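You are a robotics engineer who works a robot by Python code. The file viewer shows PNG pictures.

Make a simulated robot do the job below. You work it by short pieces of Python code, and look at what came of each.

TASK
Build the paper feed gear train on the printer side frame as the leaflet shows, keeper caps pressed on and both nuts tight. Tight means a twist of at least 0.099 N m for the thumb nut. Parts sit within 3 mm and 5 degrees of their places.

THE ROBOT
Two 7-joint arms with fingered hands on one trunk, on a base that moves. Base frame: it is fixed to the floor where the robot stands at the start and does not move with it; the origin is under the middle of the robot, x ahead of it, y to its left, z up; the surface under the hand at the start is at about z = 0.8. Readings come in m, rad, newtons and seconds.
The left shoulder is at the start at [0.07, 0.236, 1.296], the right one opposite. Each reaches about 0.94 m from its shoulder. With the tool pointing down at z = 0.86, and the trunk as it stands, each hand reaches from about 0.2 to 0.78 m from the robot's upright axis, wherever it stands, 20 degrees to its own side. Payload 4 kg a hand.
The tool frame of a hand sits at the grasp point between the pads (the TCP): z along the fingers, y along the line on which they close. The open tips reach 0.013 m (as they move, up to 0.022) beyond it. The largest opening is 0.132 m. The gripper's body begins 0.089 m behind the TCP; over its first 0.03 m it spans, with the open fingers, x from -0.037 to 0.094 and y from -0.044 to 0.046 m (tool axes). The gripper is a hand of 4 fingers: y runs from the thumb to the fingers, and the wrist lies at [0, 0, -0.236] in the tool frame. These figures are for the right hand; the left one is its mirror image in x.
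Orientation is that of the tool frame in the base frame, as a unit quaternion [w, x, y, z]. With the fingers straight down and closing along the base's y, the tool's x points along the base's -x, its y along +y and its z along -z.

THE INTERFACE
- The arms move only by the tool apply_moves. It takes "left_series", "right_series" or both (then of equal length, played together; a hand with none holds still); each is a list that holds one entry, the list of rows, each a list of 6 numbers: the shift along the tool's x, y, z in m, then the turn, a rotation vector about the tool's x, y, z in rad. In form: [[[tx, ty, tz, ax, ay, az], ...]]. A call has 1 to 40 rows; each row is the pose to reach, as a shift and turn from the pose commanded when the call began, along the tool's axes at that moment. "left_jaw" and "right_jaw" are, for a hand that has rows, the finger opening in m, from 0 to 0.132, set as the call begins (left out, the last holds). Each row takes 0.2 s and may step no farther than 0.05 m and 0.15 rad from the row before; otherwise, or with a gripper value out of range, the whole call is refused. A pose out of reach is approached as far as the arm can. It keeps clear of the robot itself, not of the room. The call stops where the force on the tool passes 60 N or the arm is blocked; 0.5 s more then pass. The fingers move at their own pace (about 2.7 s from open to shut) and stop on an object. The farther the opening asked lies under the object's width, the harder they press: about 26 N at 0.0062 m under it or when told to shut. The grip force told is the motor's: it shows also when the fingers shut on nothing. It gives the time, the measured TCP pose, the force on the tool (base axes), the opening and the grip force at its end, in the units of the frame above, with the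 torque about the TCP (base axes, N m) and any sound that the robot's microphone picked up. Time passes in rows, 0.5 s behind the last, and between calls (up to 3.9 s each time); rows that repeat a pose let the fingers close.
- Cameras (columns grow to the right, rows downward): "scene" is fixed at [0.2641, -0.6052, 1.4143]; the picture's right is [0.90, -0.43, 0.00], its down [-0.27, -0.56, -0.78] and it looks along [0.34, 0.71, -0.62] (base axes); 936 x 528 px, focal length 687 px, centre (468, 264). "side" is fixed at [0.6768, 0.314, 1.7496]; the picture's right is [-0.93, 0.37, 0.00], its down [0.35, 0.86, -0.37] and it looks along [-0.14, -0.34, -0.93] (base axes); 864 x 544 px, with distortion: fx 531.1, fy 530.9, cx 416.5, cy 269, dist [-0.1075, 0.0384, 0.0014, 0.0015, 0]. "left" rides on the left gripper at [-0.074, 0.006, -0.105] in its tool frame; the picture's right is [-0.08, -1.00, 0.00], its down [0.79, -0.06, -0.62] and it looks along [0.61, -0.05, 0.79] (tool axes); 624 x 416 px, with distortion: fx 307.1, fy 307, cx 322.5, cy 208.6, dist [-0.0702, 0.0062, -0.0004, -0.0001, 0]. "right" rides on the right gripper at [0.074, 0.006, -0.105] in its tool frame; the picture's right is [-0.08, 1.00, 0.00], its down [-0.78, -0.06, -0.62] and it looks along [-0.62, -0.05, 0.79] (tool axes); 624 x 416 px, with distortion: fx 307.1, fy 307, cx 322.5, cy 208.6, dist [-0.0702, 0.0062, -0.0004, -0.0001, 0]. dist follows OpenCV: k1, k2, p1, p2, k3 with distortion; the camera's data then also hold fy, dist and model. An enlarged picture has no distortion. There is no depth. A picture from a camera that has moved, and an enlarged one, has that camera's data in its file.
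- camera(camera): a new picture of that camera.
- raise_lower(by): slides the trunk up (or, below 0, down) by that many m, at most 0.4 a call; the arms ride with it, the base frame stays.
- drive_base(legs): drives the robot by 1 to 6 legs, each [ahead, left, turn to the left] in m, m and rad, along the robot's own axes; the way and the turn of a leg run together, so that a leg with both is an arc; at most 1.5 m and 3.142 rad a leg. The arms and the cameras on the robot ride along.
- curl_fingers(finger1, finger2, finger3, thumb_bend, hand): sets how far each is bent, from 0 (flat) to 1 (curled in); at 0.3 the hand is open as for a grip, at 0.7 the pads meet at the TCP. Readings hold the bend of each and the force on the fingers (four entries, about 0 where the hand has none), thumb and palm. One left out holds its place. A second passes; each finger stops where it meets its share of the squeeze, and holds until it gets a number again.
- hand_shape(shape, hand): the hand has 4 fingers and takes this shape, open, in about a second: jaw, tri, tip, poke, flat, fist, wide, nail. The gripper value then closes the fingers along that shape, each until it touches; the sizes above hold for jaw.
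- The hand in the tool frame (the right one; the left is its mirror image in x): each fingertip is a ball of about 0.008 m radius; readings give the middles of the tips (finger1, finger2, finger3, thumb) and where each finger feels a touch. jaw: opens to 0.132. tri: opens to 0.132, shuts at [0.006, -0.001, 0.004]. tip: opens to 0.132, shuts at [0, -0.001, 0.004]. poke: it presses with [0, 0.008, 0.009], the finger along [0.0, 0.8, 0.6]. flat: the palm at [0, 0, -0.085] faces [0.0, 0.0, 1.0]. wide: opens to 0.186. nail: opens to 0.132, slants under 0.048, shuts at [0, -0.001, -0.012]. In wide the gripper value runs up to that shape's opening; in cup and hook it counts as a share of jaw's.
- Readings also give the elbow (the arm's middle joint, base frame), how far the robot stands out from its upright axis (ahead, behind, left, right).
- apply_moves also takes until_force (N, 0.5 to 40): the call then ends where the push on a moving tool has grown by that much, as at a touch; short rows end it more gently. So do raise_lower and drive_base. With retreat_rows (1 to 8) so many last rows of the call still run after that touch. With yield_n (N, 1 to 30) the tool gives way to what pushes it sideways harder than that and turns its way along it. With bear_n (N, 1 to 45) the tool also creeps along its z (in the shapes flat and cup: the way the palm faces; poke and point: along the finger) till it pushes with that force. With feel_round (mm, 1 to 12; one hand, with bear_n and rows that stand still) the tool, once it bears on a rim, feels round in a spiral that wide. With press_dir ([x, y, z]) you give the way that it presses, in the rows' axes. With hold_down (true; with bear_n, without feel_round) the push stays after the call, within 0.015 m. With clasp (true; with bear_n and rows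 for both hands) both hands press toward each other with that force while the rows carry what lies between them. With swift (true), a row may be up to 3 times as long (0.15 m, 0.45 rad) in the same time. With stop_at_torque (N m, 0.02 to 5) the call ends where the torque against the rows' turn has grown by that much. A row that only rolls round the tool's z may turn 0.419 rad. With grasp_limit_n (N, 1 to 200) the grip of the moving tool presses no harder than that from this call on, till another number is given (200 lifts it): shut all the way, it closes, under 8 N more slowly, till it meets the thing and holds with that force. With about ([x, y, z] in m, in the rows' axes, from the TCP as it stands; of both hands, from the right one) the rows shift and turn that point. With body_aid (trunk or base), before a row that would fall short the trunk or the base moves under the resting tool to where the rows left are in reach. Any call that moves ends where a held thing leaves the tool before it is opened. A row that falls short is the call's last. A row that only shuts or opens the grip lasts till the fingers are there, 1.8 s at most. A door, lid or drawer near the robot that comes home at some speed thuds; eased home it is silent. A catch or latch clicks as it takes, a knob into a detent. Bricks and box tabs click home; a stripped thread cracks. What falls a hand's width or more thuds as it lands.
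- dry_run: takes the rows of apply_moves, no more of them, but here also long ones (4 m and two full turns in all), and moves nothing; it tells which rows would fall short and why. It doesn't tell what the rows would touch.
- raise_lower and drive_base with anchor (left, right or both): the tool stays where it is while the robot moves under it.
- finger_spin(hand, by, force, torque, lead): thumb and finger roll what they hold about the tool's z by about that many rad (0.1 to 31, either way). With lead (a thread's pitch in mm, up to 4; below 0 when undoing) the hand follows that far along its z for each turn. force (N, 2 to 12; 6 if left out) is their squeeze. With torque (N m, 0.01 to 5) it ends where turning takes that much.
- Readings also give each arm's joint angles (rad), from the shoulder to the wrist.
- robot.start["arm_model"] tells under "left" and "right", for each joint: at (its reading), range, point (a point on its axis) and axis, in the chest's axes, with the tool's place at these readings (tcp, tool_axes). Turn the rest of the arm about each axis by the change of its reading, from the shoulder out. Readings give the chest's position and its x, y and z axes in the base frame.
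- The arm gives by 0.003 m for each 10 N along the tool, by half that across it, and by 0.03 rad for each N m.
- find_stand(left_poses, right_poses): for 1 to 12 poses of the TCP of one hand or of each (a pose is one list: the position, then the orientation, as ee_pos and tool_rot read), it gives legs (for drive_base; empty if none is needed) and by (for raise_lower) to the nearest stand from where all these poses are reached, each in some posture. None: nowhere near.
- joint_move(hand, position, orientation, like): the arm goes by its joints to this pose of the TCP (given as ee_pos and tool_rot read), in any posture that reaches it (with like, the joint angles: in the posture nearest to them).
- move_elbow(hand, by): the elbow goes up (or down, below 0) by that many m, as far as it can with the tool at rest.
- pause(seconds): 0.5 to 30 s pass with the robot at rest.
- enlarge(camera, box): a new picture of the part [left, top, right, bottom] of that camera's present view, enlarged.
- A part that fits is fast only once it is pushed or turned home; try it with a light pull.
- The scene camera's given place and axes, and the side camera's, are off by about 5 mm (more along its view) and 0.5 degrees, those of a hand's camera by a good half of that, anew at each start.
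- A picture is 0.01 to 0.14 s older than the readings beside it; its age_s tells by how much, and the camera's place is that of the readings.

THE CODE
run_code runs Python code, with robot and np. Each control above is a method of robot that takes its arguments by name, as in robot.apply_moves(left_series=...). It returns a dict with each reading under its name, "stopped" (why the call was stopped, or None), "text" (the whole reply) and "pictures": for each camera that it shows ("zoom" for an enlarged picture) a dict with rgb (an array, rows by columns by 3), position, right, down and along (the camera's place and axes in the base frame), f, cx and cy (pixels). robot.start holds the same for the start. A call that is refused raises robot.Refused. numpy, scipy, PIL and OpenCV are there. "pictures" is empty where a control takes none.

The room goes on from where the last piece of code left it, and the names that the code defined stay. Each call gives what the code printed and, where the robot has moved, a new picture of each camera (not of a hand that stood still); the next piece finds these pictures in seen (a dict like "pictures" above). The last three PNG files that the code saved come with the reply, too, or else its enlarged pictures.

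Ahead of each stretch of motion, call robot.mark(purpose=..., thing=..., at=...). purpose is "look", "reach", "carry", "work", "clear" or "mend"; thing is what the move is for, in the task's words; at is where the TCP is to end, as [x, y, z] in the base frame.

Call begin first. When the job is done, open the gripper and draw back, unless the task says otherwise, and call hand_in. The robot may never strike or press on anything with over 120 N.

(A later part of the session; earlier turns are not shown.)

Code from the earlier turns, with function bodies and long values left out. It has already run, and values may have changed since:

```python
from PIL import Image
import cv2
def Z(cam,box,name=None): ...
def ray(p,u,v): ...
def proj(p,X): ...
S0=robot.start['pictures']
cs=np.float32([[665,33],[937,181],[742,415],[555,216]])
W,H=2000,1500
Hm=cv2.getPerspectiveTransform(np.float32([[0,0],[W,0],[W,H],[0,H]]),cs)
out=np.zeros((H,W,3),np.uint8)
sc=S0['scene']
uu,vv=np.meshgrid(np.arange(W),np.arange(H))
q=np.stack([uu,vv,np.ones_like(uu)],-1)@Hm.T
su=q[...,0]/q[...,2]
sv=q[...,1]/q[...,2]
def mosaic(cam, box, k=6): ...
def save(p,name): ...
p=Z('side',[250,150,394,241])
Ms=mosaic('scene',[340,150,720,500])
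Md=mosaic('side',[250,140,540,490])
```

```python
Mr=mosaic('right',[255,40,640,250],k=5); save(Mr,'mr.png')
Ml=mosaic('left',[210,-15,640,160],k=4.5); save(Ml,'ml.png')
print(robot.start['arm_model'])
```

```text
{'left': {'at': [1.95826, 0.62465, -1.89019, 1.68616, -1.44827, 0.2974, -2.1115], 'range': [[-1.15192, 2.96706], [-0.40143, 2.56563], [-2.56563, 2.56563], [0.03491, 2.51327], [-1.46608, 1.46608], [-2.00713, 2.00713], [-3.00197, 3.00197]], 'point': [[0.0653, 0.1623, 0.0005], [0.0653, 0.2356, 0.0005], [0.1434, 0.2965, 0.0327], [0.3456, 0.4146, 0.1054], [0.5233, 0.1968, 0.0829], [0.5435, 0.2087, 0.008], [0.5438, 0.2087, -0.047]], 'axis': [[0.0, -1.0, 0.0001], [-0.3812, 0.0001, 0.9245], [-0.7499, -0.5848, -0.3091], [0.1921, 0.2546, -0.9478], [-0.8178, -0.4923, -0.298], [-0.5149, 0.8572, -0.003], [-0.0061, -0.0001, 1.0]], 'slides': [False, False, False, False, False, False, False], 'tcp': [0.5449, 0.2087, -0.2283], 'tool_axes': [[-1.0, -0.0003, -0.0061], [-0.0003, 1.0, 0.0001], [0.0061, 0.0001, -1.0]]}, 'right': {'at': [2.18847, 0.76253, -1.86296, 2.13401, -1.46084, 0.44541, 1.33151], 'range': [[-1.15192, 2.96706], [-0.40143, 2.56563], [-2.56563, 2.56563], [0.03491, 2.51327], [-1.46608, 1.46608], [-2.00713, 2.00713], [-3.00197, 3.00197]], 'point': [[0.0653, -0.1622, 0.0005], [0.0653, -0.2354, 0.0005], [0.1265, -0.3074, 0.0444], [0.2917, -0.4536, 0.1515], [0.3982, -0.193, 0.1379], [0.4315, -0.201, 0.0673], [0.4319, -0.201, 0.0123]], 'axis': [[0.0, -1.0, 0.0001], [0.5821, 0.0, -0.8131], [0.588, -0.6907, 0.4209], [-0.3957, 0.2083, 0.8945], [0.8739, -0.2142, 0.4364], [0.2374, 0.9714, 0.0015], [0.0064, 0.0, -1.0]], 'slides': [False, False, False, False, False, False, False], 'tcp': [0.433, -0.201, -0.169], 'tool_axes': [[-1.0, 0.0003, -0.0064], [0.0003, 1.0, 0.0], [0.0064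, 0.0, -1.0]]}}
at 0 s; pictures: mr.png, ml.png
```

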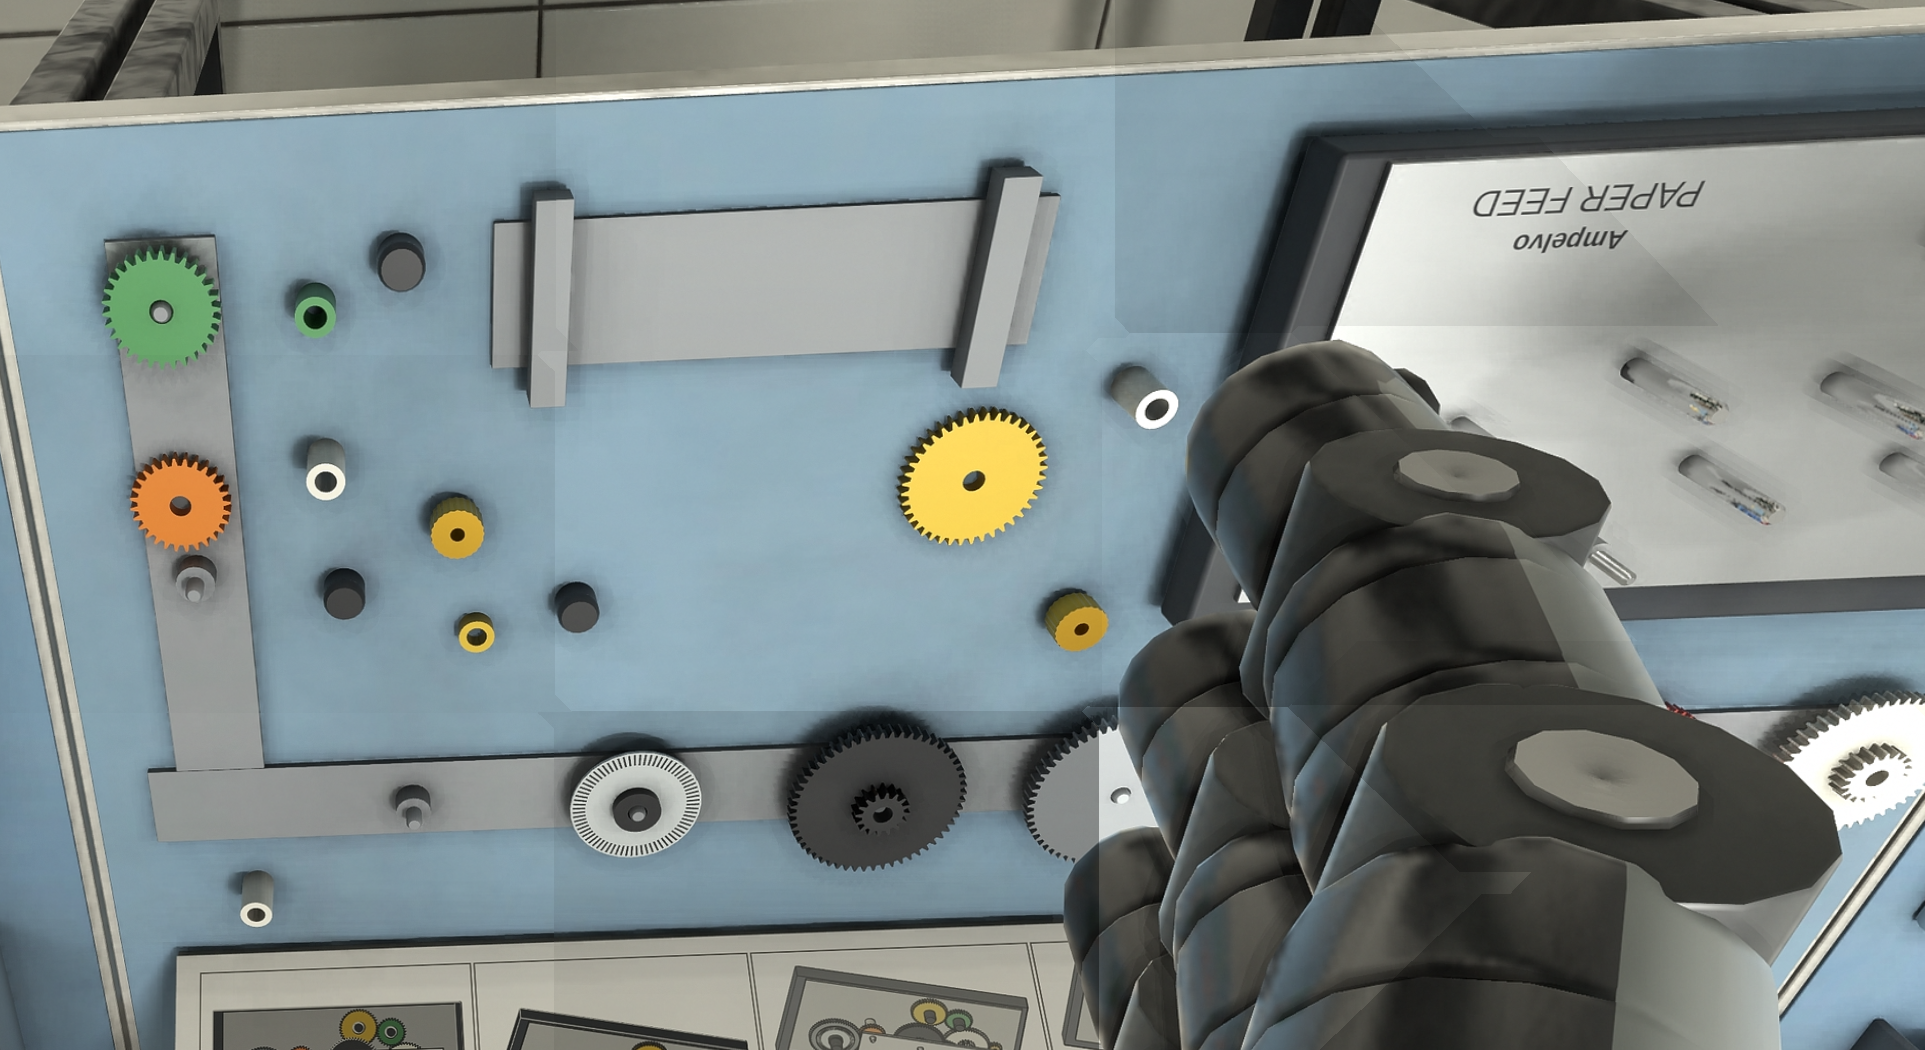

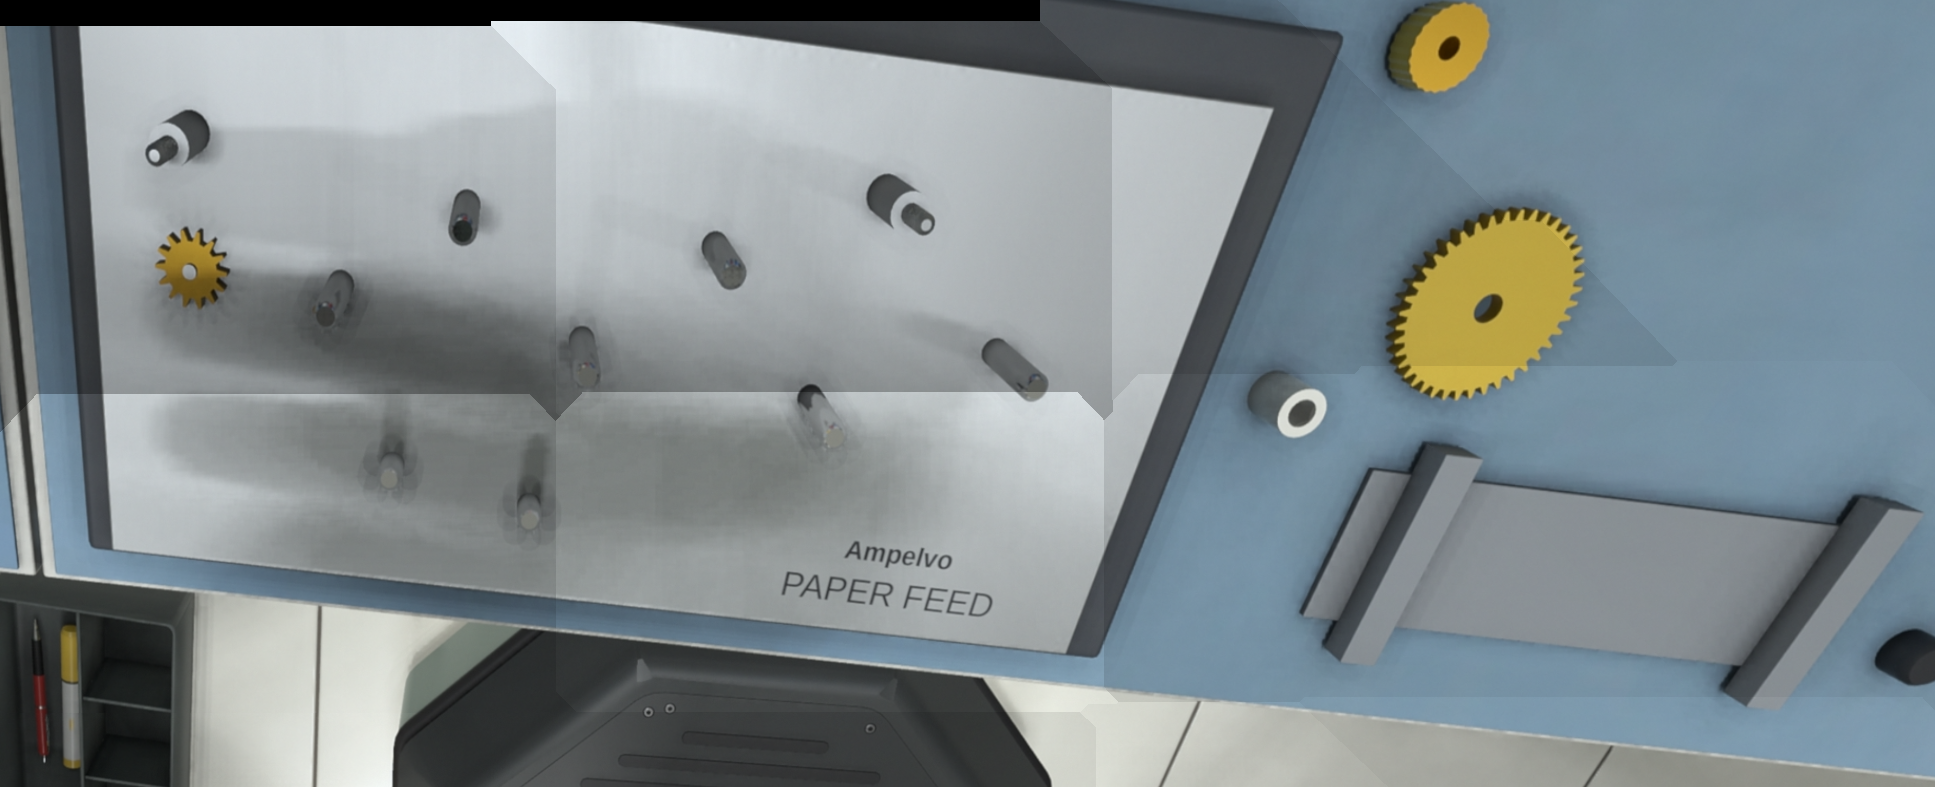

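```python
from scipy.optimize import least_squares
from scipy.spatial.transform import Rotation as Rot
ks=2280/2006
obs={'scene':{k:(u*ks,v*ks) for k,(u,v) in dict(yellow=(817.5,863.5),ws1=(655,750),nutA=(921,692),green=(1032,1681),orange=(1308,1608),gs=(955.5,1522),ws2=(1156,1428),ws3=(1913,1295),nutB=(1153.5,1281),ys=(1293,1223.5),cap1=(853,1455),cap2=(1328,1369),cap3=(1188.5,1122),enc=(1419,943),black=(1245,723),grey=(1087.5,558),blue=(952,380),h1=(979.5,219.5),h2=(1031,296),h3=(1109.5,244),h4=(1148,188),fFR=(358,711),fFL=(75,211),fBL=(464,118),
  pG=(237.5,270),pY=(256,338),pW=(347,155),pB=(441,187),pK=(395,258),pR=(507,289),pO=(444,370),pE=(553,440),sR=(602.5,326),mot=(313,175),peg1=(1606,1165),peg2=(1415,1527)).items()},
'side':dict(yellow=(901.5,822),ws1=(1022,897),nutA=(798.5,981),green=(850,148),orange=(681.5,209),gs=(877.5,257.5),ws2=(749,290.5),ws3=(253,357.5),nutB=(726,414),ys=(622,476),cap1=(933.5,308),cap2=(631,351),cap3=(675.5,543),enc=(477,664),black=(549.5,883.5),grey=(631,1124.5),blue=(713,1369.5),red=(802,1638),white=(897.5,1916.5),h2=(599.5,1617.5),h1=(628.5,1770),h3=(499.5,1711),h4=(434.5,1824),fBR=(882,1067),fBL=(1187,1896),fFL=(1598,1737),mot=(1345,1740.5),sL=(1267.5,1766),sR=(1050,1248),pB=(1207,1544),pW=(1308,1616),pE=(1100,1110),peg1=(411.5,466),peg2=(612,221)),
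'right':dict(yellow=(974,480.5),ws1=(1156.5,409),nutA=(1081.5,629),green=(161,311.5),orange=(180.5,505.5),gs=(315,317),ws2=(325.5,481.5),ws3=(256.5,914.5),nutB=(457.5,534.5),ys=(476.5,636.5),cap1=(402,270),cap2=(343.5,600),cap3=(577.5,613),enc=(637.5,815),black=(882.5,814),grey=(1120.5,796),white=(1877,778.5),fFR=(1392,164),peg1=(414.5,823),peg2=(194,594)),
'left':dict(yellow=(1488,308),ws1=(1302,413),nutA=(1449,48),fBR=(1274,108),fFR=(1067,653),fFL=(112,549),sL=(153.5,156),sR=(926.5,225),mot=(189.5,271.5),pW=(325.5,315),pB=(463,230),pK=(587,375),pR=(732,275),pO=(834,438),pE=(1034,387),pG=(390,478),pY=(529.5,518))}
M0={'scene':Ms,'side':Md,'right':Mr,'left':Ml}
def adj(p,c):
    q=dict(p); R=Rot.from_rotvec(c[3:6]).as_matrix()
    q['position']=np.array(p['position'])+c[:3]
    for k in ('right','down','along'): q[k]=R@np.array(p[k])
    return q
def tri(lst):
    A=np.zeros((3,3)); b=np.zeros(3)
    for p,(u,v) in lst:
        d=ray(p,u,v); P=np.eye(3)-np.outer(d,d); A+=P; b+=P@np.array(p['position'])
    return np.linalg.solve(A,b)
def onz(p,u,v,z):
    d=ray(p,u,v); o=np.array(p['position']); return o+d*(z-o[2])/d[2]
names=sorted({k for c in obs for k in obs[c] if sum(k in obs[d] for d in obs)>=2})
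cams=list(obs)
X0=np.array([tri([(M0[c],obs[c][n]) for c in cams if n in obs[c]]) for n in names])
def res(x):
    C=x[:24].reshape(4,6); X=x[24:].reshape(-1,3); r=[]
    for i,c in enumerate(cams):
        q=adj(M0[c],C[i])
        for n,uv in obs[c].items():
            if n in names: r+=list((proj(q,X[names.index(n)])-uv)/1.0)
        s=1 if c in('scene','side') else 0.5
        r+=list(C[i,:3]/(0.004*s))+list(C[i,3:]/(0.006*s))
    for grp in (['fFR','fFL','fBL','fBR'],['pW','pB','pK','pR','pO','pE'],['ws1','ws2','ws3'],['cap1','cap2','cap3'],['nutA','nutB']):
        z=np.array([X[names.index(n),2] for n in grp]); r+=list((z-z.mean())/0.0003)
    return np.array(r)
sol=least_squares(res,np.r_[np.zeros(24),X0.ravel()],loss='soft_l1')
C=sol.x[:24].reshape(4,6); P0=dict(zip(names,sol.x[24:].reshape(-1,3)))
np.set_printoptions(precision=4,suppress=True,linewidth=160)
print(C, np.sqrt(np.mean(sol.fun**2)))
for n in names: print(n,P0[n],[ (c,np.round(proj(adj(M0[c],C[i]),P0[n])-obs[c][n],1)) for i,c in enumerate(cams) if n in obs[c]])
```

```text
[[ 0.0039  0.0049 -0.0077 -0.0009  0.0059  0.0042]
 [-0.0002 -0.0012 -0.0003  0.0028 -0.0014 -0.0001]
 [-0.004  -0.0036 -0.0008 -0.0024  0.0003 -0.0017]
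 [ 0.0014  0.0016  0.0032  0.0039  0.0011  0.0006]] 0.5716427437273802
black [ 0.6831 -0.0425  0.8195] [('scene', array([-0.2,  0.3])), ('side', array([-0.2, -0.1])), ('right', array([0.2, 0.4]))]
blue [0.688  0.1178 0.8196] [('scene', array([ 0.1, -0. ])), ('side', array([0.1, 0. ]))]
cap1 [ 0.4967 -0.1922  0.8085] [('scene', array([-0.,  0.])), ('side', array([-0.8,  0.1])), ('right', array([ 0.1, -0.5]))]
cap2 [ 0.596  -0.215   0.8084] [('scene', array([-0.2,  0.6])), ('side', array([ 0.2, -0.5])), ('right', array([1.5, 2. ]))]
cap3 [ 0.6064 -0.1428  0.8084] [('scene', array([-0.2,  0.6])), ('side', array([ 0. , -0.7])), ('right', array([1.9, 2.7]))]
enc [ 0.6804 -0.1229  0.8155] [('scene', array([-0.4,  0.2])), ('side', array([-0.4, -0.1])), ('right', array([0.1, 0.3]))]
fBL [0.6174 0.303  0.8216] [('scene', array([-0.7,  0.9])), ('side', array([-0.7,  0.4]))]
fBR [0.6094 0.0512 0.8213] [('side', array([-0.6, -0.4])), ('left', array([-0.4,  0.1]))]
fFL [0.4937 0.3073 0.8209] [('scene', array([-0. , -3.6])), ('side', array([ 0.5, -0.9])), ('left', array([ 0.1, -0.5]))]
fFR [0.4858 0.0547 0.8213] [('scene', array([-0.1, -0.5])), ('right', array([-0.9, -0.1])), ('left', array([-0.4,  0. ]))]
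green [ 0.501  -0.2577  0.8139] [('scene', array([ 0.2, -0.1])), ('side', array([0.1, 0.2])), ('right', array([-0.2, -0.2]))]
grey [0.6855 0.0377 0.814 ] [('scene', array([0.6, 0. ])), ('side', array([ 0.1, -0.2])), ('right', array([ 0.5, -0.4]))]
gs [ 0.507  -0.2166  0.8099] [('scene', array([ 0.1, -0.1])), ('side', array([0., 0.])), ('right', array([-0. , -0.2]))]
h1 [0.7499 0.212  0.8007] [('scene', array([ 0.1, -0. ])), ('side', array([0.1, 0. ]))]
h2 [0.7435 0.1689 0.8006] [('scene', array([-0.,  0.])), ('side', array([-0., -0.]))]
h3 [0.7788 0.1829 0.8008] [('scene', array([ 0., -0.])), ('side', array([0., 0.]))]
h4 [0.8057 0.2052 0.8007] [('scene', array([ 0.1, -0. ])), ('side', array([0.1, 0. ]))]
mot [0.5609 0.2821 0.8284] [('scene', array([1.3, 0.1])), ('side', array([0.3, 0.2])), ('left', array([-0.1,  0.5]))]
nutA [0.6223 0.0128 0.8097] [('scene', array([ 0.1, -0.2])), ('side', array([ 0. , -0.2])), ('right', array([-0. , -0.2])), ('left', array([-0. , -0.1]))]
nutB [ 0.575  -0.1799  0.8098] [('scene', array([ 0.3, -0.1])), ('side', array([0.2, 0.4])), ('right', array([-0.3, -0.4]))]
orange [ 0.5614 -0.2616  0.8057] [('scene', array([ 0.2, -0.1])), ('side', array([0.4, 0.2])), ('right', array([-0.1, -0.1]))]
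pB [0.578  0.2213 0.8541] [('scene', array([-0.1, -0. ])), ('side', array([0.1, 0.2])), ('left', array([0.2, 0. ]))]
pE [0.5579 0.0966 0.8541] [('scene', array([-0.4, -0.1])), ('side', array([-0.1,  0.9])), ('left', array([0.7, 0.2]))]
pG [0.5209 0.2361 0.8334] [('scene', array([1.4, 0.2])), ('left', array([-0.5,  0.9]))]
pK [0.5527 0.1931 0.8541] [('scene', array([-0.2, -0.1])), ('left', array([ 0.1, -0.1]))]
pO [0.5443 0.1374 0.8542] [('scene', array([-0.8,  0.2])), ('left', array([ 0.2, -0.7]))]
pR [0.5743 0.1656 0.8542] [('scene', array([-0.9,  0.1])), ('left', array([ 0.2, -0.5]))]
pW [0.5601 0.2492 0.854 ] [('scene', array([-0.8, -0.3])), ('side', array([-0.2, -0.5])), ('left', array([-0. , -0.4]))]
pY [0.514  0.202  0.8333] [('scene', array([1.3, 0.2])), ('left', array([-0.5,  0.9]))]
peg1 [ 0.6779 -0.1979  0.8153] [('scene', array([-0.4, -0.2])), ('side', array([-1. ,  0.1])), ('right', array([-0.5, -0.3]))]
peg2 [ 0.586  -0.2601  0.8155] [('scene', array([-0.1,  0.1])), ('side', array([0.1, 0. ])), ('right', array([-0. ,  0.3]))]
sL [0.587  0.2813 0.8613] [('side', array([-0.2,  0.1])), ('left', array([0. , 0.1]))]
sR [0.5872 0.1298 0.8604] [('scene', array([ 0.3, -0. ])), ('side', array([ 0.4, -0. ])), ('left', array([-0., -0.]))]
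white [0.6929 0.278  0.8195] [('side', array([0., 0.])), ('right', array([-0.,  0.]))]
ws1 [0.5488 0.0153 0.8157] [('scene', array([0. , 0.1])), ('side', array([0.2, 0. ])), ('right', array([0.1, 0.2])), ('left', array([0., 0.]))]
ws2 [ 0.5524 -0.2174  0.8157] [('scene', array([ 0.2, -0.1])), ('side', array([0.3, 0.3])), ('right', array([-0.2, -0.2]))]
ws3 [ 0.7138 -0.2555  0.8156] [('scene', array([ 0.1, -0.5])), ('side', array([-0.1,  0.1])), ('right', array([-0.7, -0.8]))]
yellow [ 0.5729 -0.0264  0.8028] [('scene', array([-0.1,  0.1])), ('side', array([0.2, 0.2])), ('right', array([0. , 0.2])), ('left', array([ 0.2, -0. ]))]
ys [ 0.6142 -0.1746  0.8035] [('scene', array([ 0.3, -0.1])), ('side', array([0.2, 0. ])), ('right', array([-0. , -0.3]))]
at 0 s; pictures: none, as the robot has not moved
```

```python
MA={c:adj(M0[c],C[i]) for i,c in enumerate(cams)}
P0['red']=onz(MA['side'],802,1638,0.814)
def topview(p,c,half=0.035,res=0.0001,z=None):
    # image: up = +x, left = +y
    n=int(round(2*half/res)); a=(np.arange(n)-n/2+0.5)*res
    X=np.stack(np.broadcast_arrays(c[0]-a[:,None],c[1]-a[None,:],np.full((n,n),c[2] if z is None else z)),-1)
    uv=proj(p,X).astype(np.float32)
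    return cv2.remap(p['rgb'],uv[...,0],uv[...,1],cv2.INTER_CUBIC)
def grid(im,res,step=0.005):
    im=im.copy(); n=im.shape[0]; s=step/res
    for k in range(-int(n/2/s),int(n/2/s)+1):
        q=int(round(n/2+k*s)); 
        if 0<=q<n:
            cv2.line(im,(q,n//2-4),(q,n//2+4),(255,0,255),1); cv2.line(im,(n//2-4,q),(n//2+4,q),(255,0,255),1)
    return im
ims=[]
for n in ['yellow','green','white','blue','black','red','orange','grey','enc']:
    z=P0[n][2]-(0.0055 if n in('white','blue','black','enc') else 0)
    im=grid(topview(MA['side'],P0[n],0.033,0.00011,z),0.00011); cv2.putText(im,n,(5,25),0,0.8,(255,0,0),2); ims.append(im)
save(np.vstack([np.hstack(ims[i:i+3]) for i in (0,3,6)]),'a.png')
ims=[]
for n in ['ws1','gs','ys','cap1','nutA','nutB']:
    im=grid(topview(MA['side'],P0[n],0.012,0.00005),0.00005,0.001); cv2.putText(im,n,(5,25),0,0.8,(255,0,0),2); ims.append(im)
save(np.vstack([np.hstack(ims[i:i+3]) for i in (0,3)]),'b.png')
```

```text
at 0 s; pictures: a.png, b.png
```

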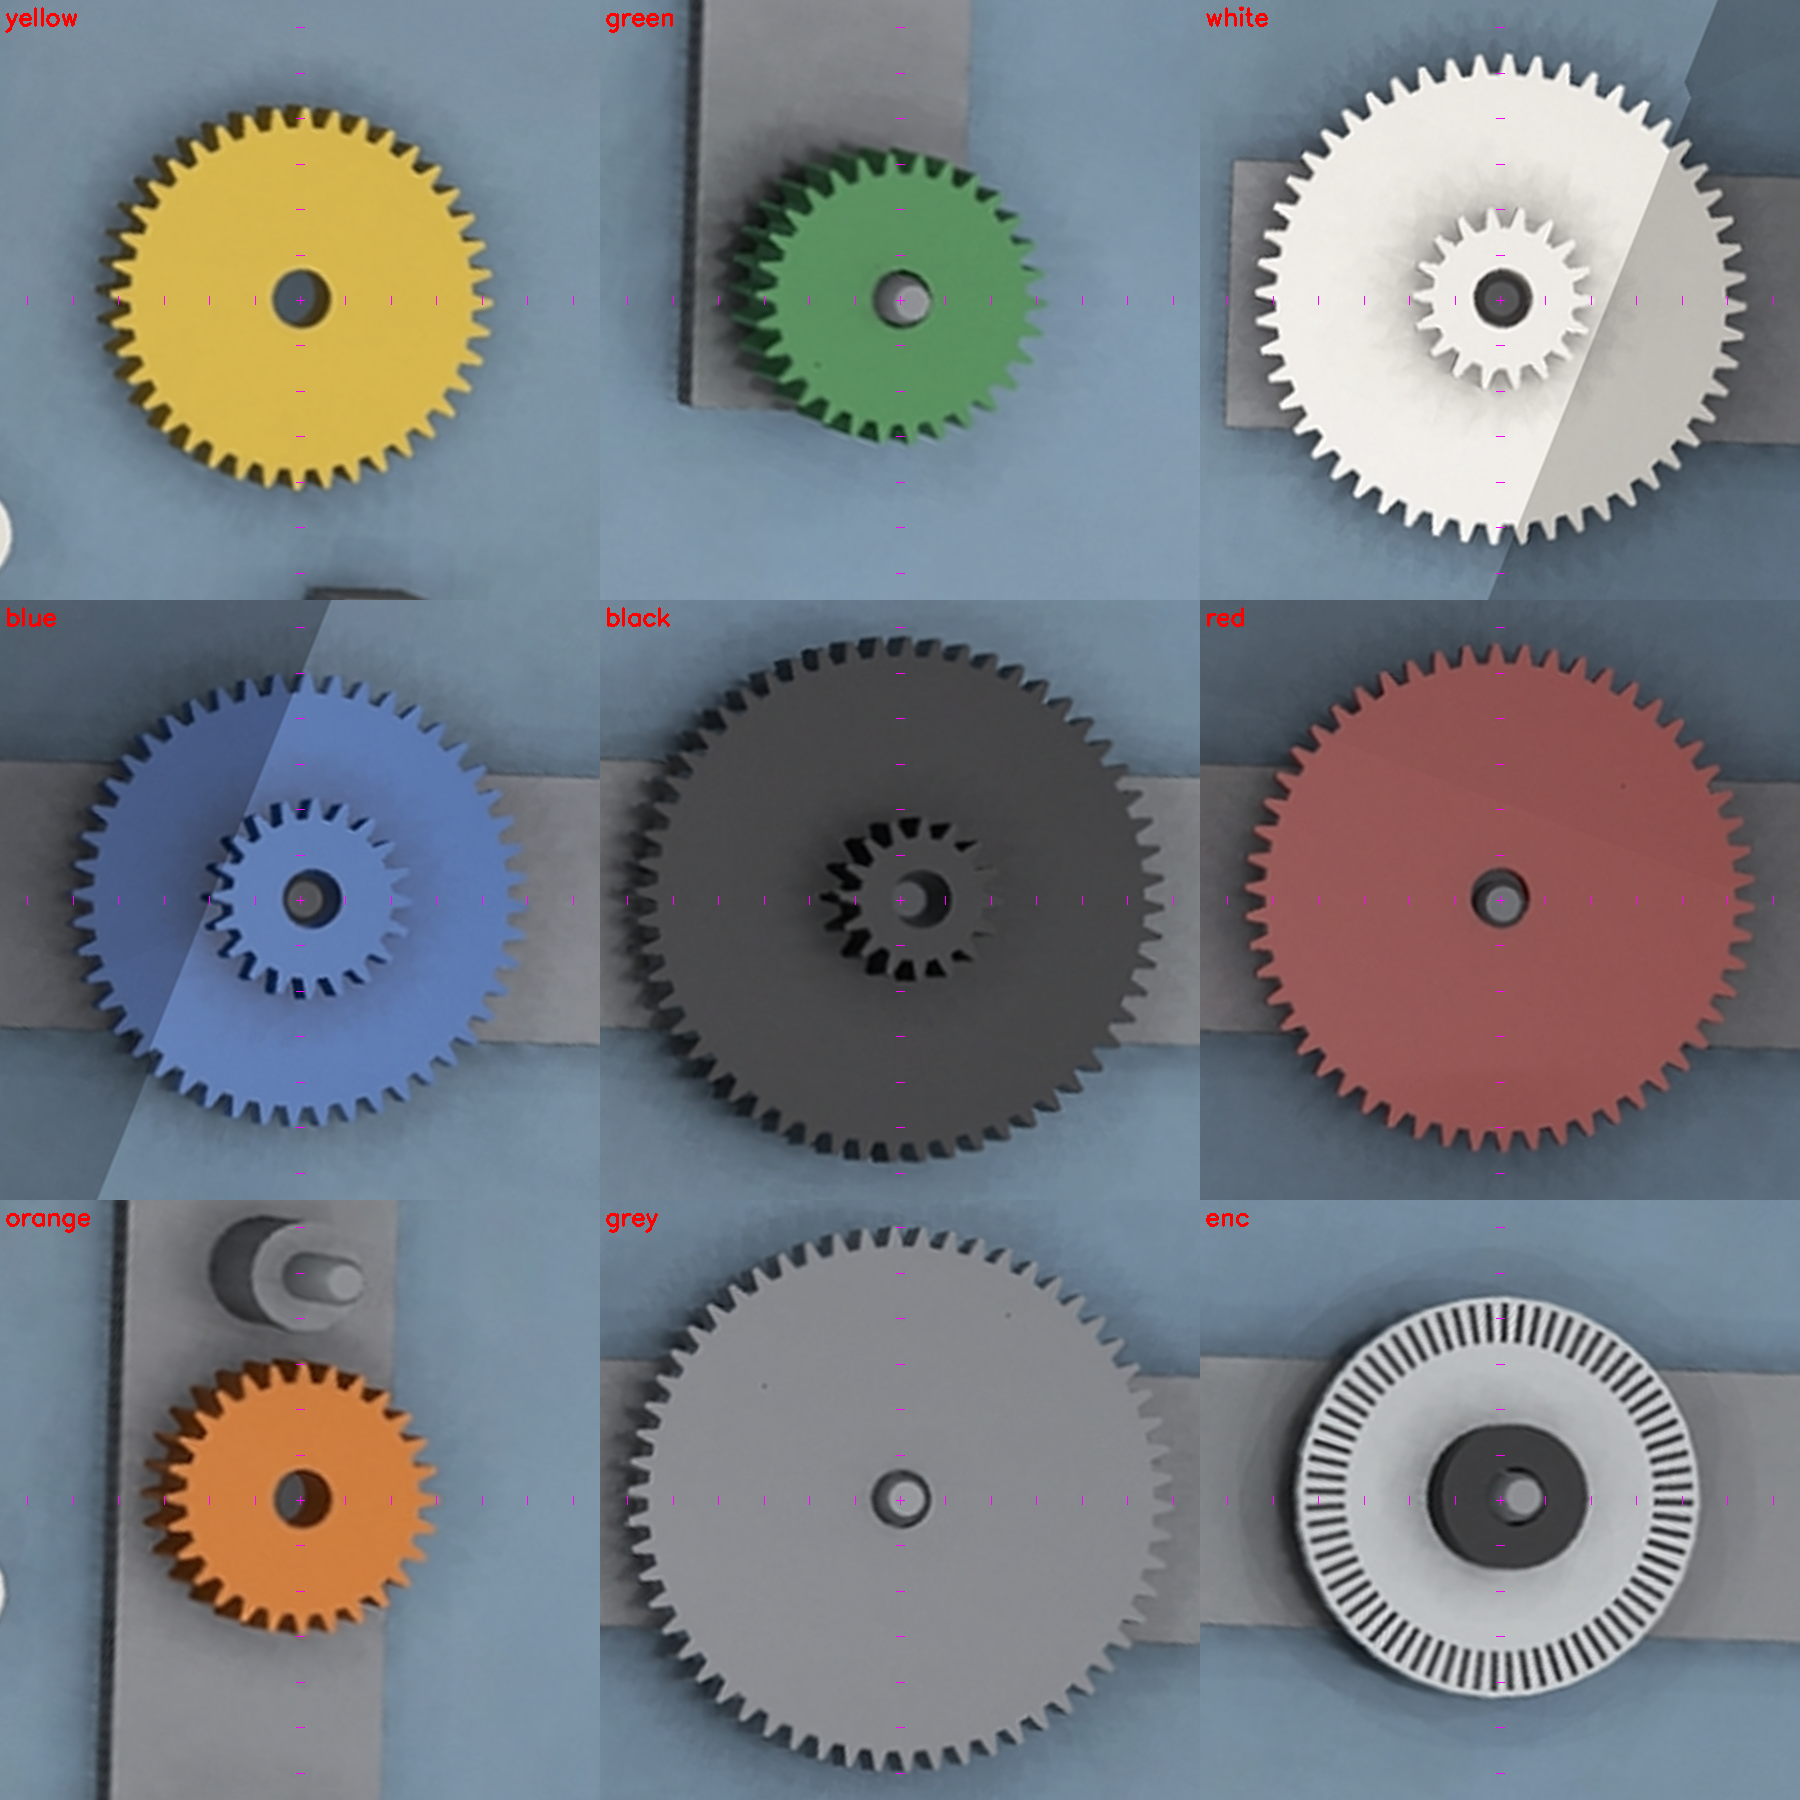

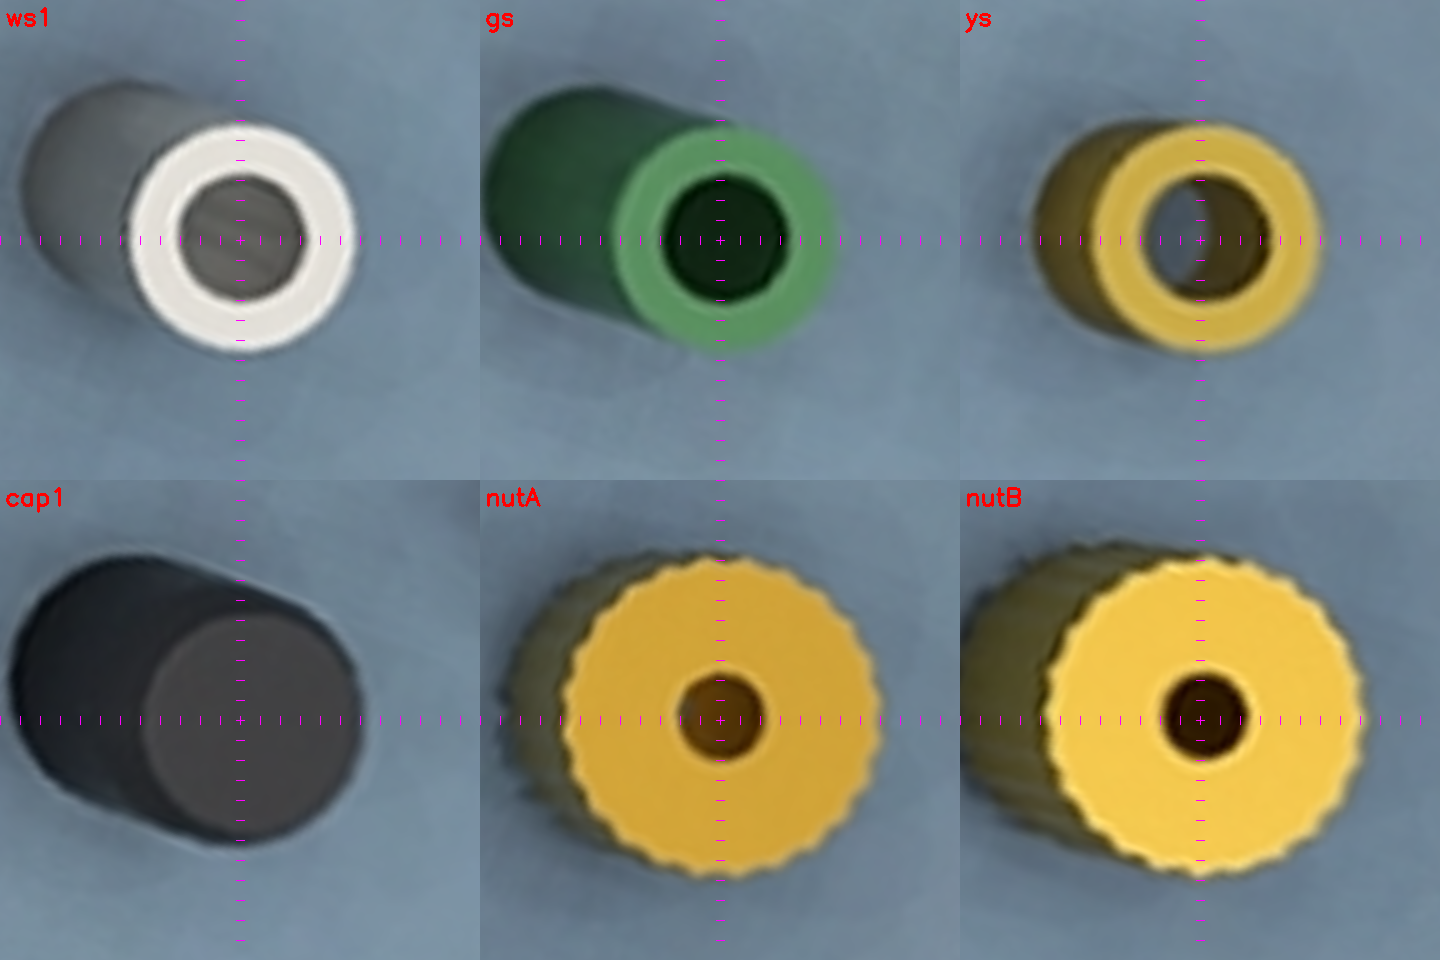

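```python
TZ=0.798
pl=[onz(MA['side'],u,v,0.8007) for u,v in [(615,1587),(680,1776),(117,2007),(62,1808)]]
print('plate',pl,[np.linalg.norm(pl[i]-pl[(i+1)%4]) for i in range(4)])
ph={n:onz(MA['side'],u,v,0.8007) for n,(u,v) in dict(a=(599.5,1617.5),b=(628.5,1770),c=(499.5,1711),d=(434.5,1824),e=(310.5,1780),f=(238.5,1883),g=(99.5,1838)).items()}
print(ph)
sA=adj(S0['scene'],C[0])
def und(p,u,v):
    if 'dist' not in p: return u,v
    K=np.array([[p['f'],0,p['cx']],[0,p['fy'],p['cy']],[0,0,1]])
    q=cv2.undistortPoints(np.array([[[u,v]]],float),K,np.array(p['dist']),P=K)[0,0]; return q[0],q[1]
dA=adj(S0['side'],C[1])
for n,a,b in [('TL',(665,33),(199,400)),('TR',(937,181),(148,146)),('BL',(555,216),(336,391)),('BR',(742,415),(277,194))]:
    print(n,tri([(sA,a),(dA,und(dA,*b))]))
print('bin',[onz(dA,*und(dA,u,v),0.12) for u,v in [(588,448),(665,424),(686,472),(610,498)]])
print('base',[onz(dA,*und(dA,u,v),0.25) for u,v in [(527,360),(580,380),(640,355)]])
print('rails',[onz(MA['side'],u,v,0.811) for u,v in [(858,428),(1019,379),(1025,398),(983,748),(1149,692),(1157,716)]])
AM=robot.start['arm_model']
def fk(h,q):
    m=AM[h]; R=np.eye(3); t=np.zeros(3); pts=[]; axs=[]
    for i in range(7):
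        p=np.array(m['point'][i]); a=np.array(m['axis'][i]); a=a/np.linalg.norm(a)
        pts.append(R@p+t); axs.append(R@a)
        Ri=Rot.from_rotvec(a*(q[i]-m['at'][i])).as_matrix()
        t=R@(p-Ri@p)+t; R=R@Ri
    return R@np.array(m['tcp'])+t, R@np.array(m['tool_axes']).T, np.array(pts), np.array(axs)
def Rdown(yaw):
    # yaw=0: tool x=-X, y=+Y; yaw turns about +Z
    return Rot.from_euler('z',yaw).as_matrix()@np.diag([-1.,1,-1])
def ik(h,pos,R,chest,q0):
    rg=np.array(AM[h]['range']); mid=rg.mean(1)
    def f(q):
        p,Rq,_,_=fk(h,q)
        return np.r_[(p+chest-pos)*100,Rot.from_matrix(Rq@R.T).as_rotvec()*30,(q-q0)*0.05]
    s=least_squares(f,np.clip(q0,rg[:,0]+0.03,rg[:,1]-0.03),bounds=(rg[:,0]+0.02,rg[:,1]-0.02))
    return s.x,np.linalg.norm(s.fun[:6])
for bx,by,dz in [(0.15,0.08,0),(0.13,0.08,-0.08)]:
  ch=np.array([0.005+bx,by,1.2956+dz]); print(ch)
  for h,lst in (('right',[P0['green'],P0['ws3'],P0['pY'],P0['sL'],P0['grey']]),('left',[P0['white'],P0['blue'],np.mean(pl,0),P0['pW'],P0['pR']])):
    for X in lst:
        out=[]
        for yaw in range(-180,181,30):
            q0=np.array(AM[h]['at']); q0[6]+=np.radians(yaw)*(-1 if h=='right' else 1)
            q,e=ik(h,X,Rdown(np.radians(yaw)),ch,q0); out.append('%d:%s'%(yaw,'%.1f'%q[6] if e<0.05 else '--'))
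        print(h,X,' '.join(out))
```

```text
plate [array([0.7365, 0.1625, 0.8007]), array([0.7369, 0.219 , 0.8007]), array([0.9027, 0.218 , 0.8007]), array([0.9023, 0.1614, 0.8007])] [np.float64(0.05649537659071411), np.float64(0.16584553548465997), np.float64(0.056646782817641295), np.float64(0.16589213879854708)]
{'a': array([0.7435, 0.1689, 0.8007]), 'b': array([0.7499, 0.2119, 0.8007]), 'c': array([0.7788, 0.1828, 0.8007]), 'd': array([0.8057, 0.2051, 0.8007]), 'e': array([0.8347, 0.1806, 0.8007]), 'f': array([0.8618, 0.1994, 0.8007]), 'g': array([0.8947, 0.1732, 0.8007])}
TL [0.9057 0.127  1.0629]
TR [ 0.893  -0.2905  1.0637]
BL [0.757  0.131  0.8013]
BR [ 0.7417 -0.2897  0.8047]
bin [array([0.181 , 0.4408, 0.12  ]), array([-0.0708,  0.4725,  0.12  ]), array([-0.0588,  0.6189,  0.12  ]), array([0.1866, 0.5909, 0.12  ])]
base [array([0.2694, 0.1469, 0.25  ]), array([0.1544, 0.2566, 0.25  ]), array([-0.0434,  0.261 ,  0.25  ])]
rails [array([ 0.5366, -0.1583,  0.811 ]), array([ 0.4804, -0.1552,  0.811 ]), array([ 0.4812, -0.1479,  0.811 ]), array([ 0.5408, -0.0372,  0.811 ]), array([ 0.4844, -0.0352,  0.811 ]), array([ 0.4853, -0.0266,  0.811 ])]
[0.155  0.08   1.2956]
right [ 0.501  -0.2577  0.8139] -180:-- -150:-- -120:3.0 -90:2.4 -60:1.9 -30:1.4 0:0.9 30:0.4 60:-0.2 90:-0.7 120:-1.2 150:-1.7 180:-2.3
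right [ 0.7138 -0.2555  0.8156] -180:-- -150:-- -120:2.8 -90:2.3 -60:1.8 -30:1.3 0:0.7 30:0.2 60:-0.3 90:-0.8 120:-1.4 150:-1.9 180:-2.4
right [0.514  0.202  0.8333] -180:2.8 -150:2.3 -120:-- -90:-- -60:2.8 -30:2.3 0:1.8 30:1.3 60:0.7 90:0.2 120:-0.3 150:-0.8 180:-1.3
right [0.587  0.2813 0.8613] -180:-- -150:-- -120:-- -90:-- -60:-- -30:-- 0:-- 30:-- 60:-- 90:-- 120:-- 150:-- 180:--
right [0.6855 0.0377 0.814 ] -180:2.7 -150:2.2 -120:-- -90:2.8 -60:2.3 -30:1.8 0:1.3 30:0.7 60:0.2 90:-0.3 120:-0.8 150:-1.4 180:-1.9
left [0.6929 0.278  0.8195] -180:-- -150:-- -120:-- -90:-- -60:-3.0 -30:-2.7 0:-2.2 30:-1.6 60:-1.1 90:-0.6 120:-0.1 150:0.5 180:1.0
left [0.688  0.1178 0.8196] -180:-- -150:-- -120:-- -90:-- -60:-3.0 -30:-2.5 0:-1.9 30:-1.4 60:-0.9 90:-0.4 120:0.2 150:0.7 180:1.2
left [0.8196 0.1902 0.8007] -180:-- -150:-- -120:-- -90:-- -60:-- -30:-2.8 0:-2.2 30:-1.7 60:-1.2 90:-0.7 120:-0.1 150:0.4 180:0.9
left [0.5601 0.2492 0.854 ] -180:-- -150:-- -120:-- -90:-- -60:-2.8 -30:-2.3 0:-1.8 30:-1.3 60:-0.7 90:-0.2 120:0.3 150:0.8 180:1.4
left [0.5743 0.1656 0.8542] -180:-- -150:-- -120:-- -90:-- -60:-2.7 -30:-2.2 0:-1.7 30:-1.1 60:-0.6 90:-0.1 120:0.4 150:1.0 180:1.5
[0.135  0.08   1.2156]
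right [ 0.501  -0.2577  0.8139] -180:-- -150:-- -120:-- -90:2.5 -60:2.0 -30:1.5 0:1.0 30:0.4 60:-0.1 90:-0.6 120:-1.1 150:-1.7 180:-2.2
right [ 0.7138 -0.2555  0.8156] -180:-- -150:-- -120:2.8 -90:2.3 -60:1.8 -30:1.3 0:0.7 30:0.2 60:-0.3 90:-0.8 120:-1.4 150:-1.9 180:-2.4
right [0.514  0.202  0.8333] -180:-- -150:-- -120:-- -90:-- -60:2.9 -30:2.3 0:1.8 30:1.3 60:0.8 90:0.3 120:-0.3 150:-0.8 180:-1.3
right [0.587  0.2813 0.8613] -180:-- -150:-- -120:-- -90:-- -60:-- -30:-- 0:-- 30:-- 60:-- 90:-- 120:-- 150:-- 180:--
right [0.6855 0.0377 0.814 ] -180:-- -150:-- -120:-- -90:2.8 -60:2.3 -30:1.8 0:1.3 30:0.7 60:0.2 90:-0.3 120:-0.8 150:-1.3 180:-1.9
left [0.6929 0.278  0.8195] -180:-- -150:-- -120:-- -90:-- -60:-3.0 -30:-2.7 0:-2.1 30:-1.6 60:-1.1 90:-0.6 120:-0.0 150:0.5 180:1.0
left [0.688  0.1178 0.8196] -180:-- -150:-- -120:-- -90:-- -60:-3.0 -30:-2.5 0:-1.9 30:-1.4 60:-0.9 90:-0.4 120:0.2 150:0.7 180:1.2
left [0.8196 0.1902 0.8007] -180:-- -150:-- -120:-- -90:-- -60:-- -30:-2.8 0:-2.2 30:-1.7 60:-1.2 90:-0.7 120:-0.2 150:0.4 180:0.9
left [0.5601 0.2492 0.854 ] -180:-- -150:-- -120:-- -90:-- -60:-2.8 -30:-2.3 0:-1.7 30:-1.2 60:-0.7 90:-0.2 120:0.4 150:0.9 180:1.4
left [0.5743 0.1656 0.8542] -180:-- -150:-- -120:-- -90:-3.0 -60:-2.7 -30:-2.1 0:-1.6 30:-1.1 60:-0.6 90:-0.1 120:0.5 150:1.0 180:1.5
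at 0 s; pictures: none, as the robot has not moved
```

```python
def quat(R):
    x,y,z,w=Rot.from_matrix(R).as_quat(); return [float(w),float(x),float(y),float(z)]
def Rq(q): return Rot.from_quat([q[1],q[2],q[3],q[0]]).as_matrix()
def pose(X,yaw,dz=0): return [float(X[0]),float(X[1]),float(X[2]+dz)]+quat(Rdown(np.radians(yaw)))
rp=[pose(P0['green'],0),pose(P0['ws3'],0),pose(P0['pG'],30),pose(P0['pG'],30,0.06),pose(P0['pB'],30),pose(P0['pB'],30,0.05),pose(P0['grey'],0),pose(P0['cap1'],60)]
lp=[pose(P0['white'],0),pose(P0['blue'],90),pose(np.mean(pl,0),0),pose(P0['pW'],90),pose(P0['pK'],90,0.03),pose(P0['nutA'],90)]
print(robot.find_stand(right_poses=rp)['text'])
print(robot.find_stand(left_poses=lp)['text'])
print(robot.find_stand(left_poses=lp,right_poses=rp)['text'])
for bx,by,dz in [(0.13,0.14,0),(0.10,0.14,0),(0.13,0.16,-0.05)]:
  ch=np.array([0.005+bx,by,1.2956+dz]); print(ch)
  for h,lst in (('right',['green','ws3','pG','pB','sL','grey']),('left',['white','blue','pl','pW','nutA'])):
    for n in lst:
        X=np.mean(pl,0) if n=='pl' else P0[n]
        q,e=ik(h,X,Rdown(0.5),ch,np.array(AM[h]['at'])); print(h,n,np.round(q,2),round(e,3),fk(h,q)[2][3]+ch)
```

```text
legs: [[0.15, 0.075, 0.0]]
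by: 0.0
legs: [[0.225, 0.075, 0.0]]
by: -0.1
legs: [[0.225, 0.075, 0.0]]
by: 0.0
[0.135  0.14   1.2956]
right green [ 1.73  1.23 -2.39  2.   -0.94 -0.21  0.18] 0.0 [ 0.3385 -0.4157  1.2957]
right ws3 [ 1.67  0.67 -2.43  1.26 -0.81  0.3   0.17] 0.0 [ 0.4858 -0.2957  1.3013]
right pG [ 1.56 -0.16 -2.06  1.6  -1.08 -0.02  1.26] 0.0 [ 0.5386 -0.0121  1.2803]
right pB [ 1.62 -0.12 -2.07  1.5  -1.07  0.09  1.13] 0.0 [ 0.5423 -0.0271  1.2995]
right sL [ 1.63 -0.3  -2.09  1.28 -1.06  0.21  1.12] 0.0 [0.5245 0.0332 1.3014]
right grey [ 1.6   0.23 -2.22  1.4  -0.94  0.13  0.7 ] 0.0 [ 0.5446 -0.1506  1.2873]
left white [ 1.46  0.38 -1.95  1.36 -1.15 -0.01 -1.64] 0.0 [0.5307 0.4773 1.2501]
left blue [ 1.42 -0.03 -1.92  1.07 -1.2   0.04 -1.51] 0.0 [0.5416 0.3369 1.2358]
left pl [ 1.36 -0.26 -2.55  0.33 -0.89  0.72 -1.67] 1.299 [0.5193 0.2709 1.2018]
left pW [ 1.51  0.48 -1.93  1.92 -1.22 -0.18 -1.22] 0.0 [0.521  0.5096 1.2674]
left nutA [ 1.37 -0.26 -1.92  0.99 -1.22 -0.   -1.35] 0.0 [0.5196 0.2569 1.2213]
[0.105  0.14   1.2956]
right green [ 1.73  1.15 -2.38  1.92 -0.92 -0.15  0.19] 0.0 [ 0.3327 -0.4041  1.3   ]
right ws3 [ 1.64  0.58 -2.48  1.11 -0.78  0.41  0.17] 0.0 [ 0.473  -0.2688  1.2942]
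right pG [ 1.57 -0.16 -2.08  1.51 -1.06  0.04  1.18] 0.0 [ 0.5086 -0.0116  1.2829]
right pB [ 1.63 -0.14 -2.1   1.39 -1.05  0.15  1.05] 0.0 [ 0.5111 -0.0211  1.3005]
right sL [ 1.63 -0.33 -2.14  1.16 -1.04  0.28  1.05] 0.0 [0.491  0.0416 1.3006]
right grey [ 1.59  0.17 -2.25  1.26 -0.92  0.22  0.65] 0.0 [ 0.5171 -0.1314  1.2852]
left white [ 1.46  0.32 -1.96  1.21 -1.14  0.05 -1.72] 0.0 [0.5062 0.4565 1.2485]
left blue [ 1.42 -0.1  -1.97  0.88 -1.18  0.13 -1.61] 0.0 [0.5077 0.3121 1.2349]
left pl [ 1.36 -0.24 -2.55  0.32 -0.85  0.71 -1.66] 3.28 [0.4908 0.2755 1.2019]
left pW [ 1.52  0.46 -1.92  1.82 -1.22 -0.14 -1.3 ] 0.0 [0.4935 0.5036 1.2686]
left nutA [ 1.37 -0.32 -1.96  0.82 -1.2   0.08 -1.45] 0.0 [0.4822 0.2383 1.2221]
[0.135  0.16   1.2456]
right green [ 1.84  1.36 -2.3   2.06 -1.13 -0.16  0.14] 0.0 [ 0.2992 -0.4099  1.2518]
right ws3 [ 1.78  0.73 -2.43  1.31 -0.9   0.33  0.12] 0.0 [ 0.4706 -0.2932  1.2805]
right pG [ 1.66 -0.08 -1.99  1.74 -1.13  0.02  1.3 ] 0.0 [ 0.544  -0.0192  1.266 ]
right pB [ 1.72 -0.03 -2.    1.63 -1.13  0.12  1.16] 0.0 [ 0.5447 -0.0354  1.2843]
right sL [ 1.73 -0.21 -2.02  1.43 -1.12  0.22  1.15] 0.0 [0.532  0.0244 1.2869]
right grey [ 1.69  0.32 -2.18  1.51 -1.01  0.15  0.7 ] 0.0 [ 0.538  -0.1593  1.2702]
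left white [ 1.55  0.36 -1.91  1.43 -1.22  0.03 -1.57] 0.0 [0.535  0.4919 1.2291]
left blue [ 1.51 -0.05 -1.89  1.11 -1.26  0.09 -1.46] 0.0 [0.5444 0.3473 1.2167]
left pl [ 1.45 -0.29 -2.55  0.37 -0.95  0.78 -1.66] 0.748 [0.5231 0.2802 1.1821]
left pW [ 1.61  0.44 -1.88  1.98 -1.29 -0.08 -1.12] 0.0 [0.5273 0.5168 1.2492]
left nutA [ 1.46 -0.3  -1.89  1.02 -1.28  0.07 -1.3 ] 0.0 [0.5206 0.2644 1.2035]
at 0 s; pictures: scene, side
```

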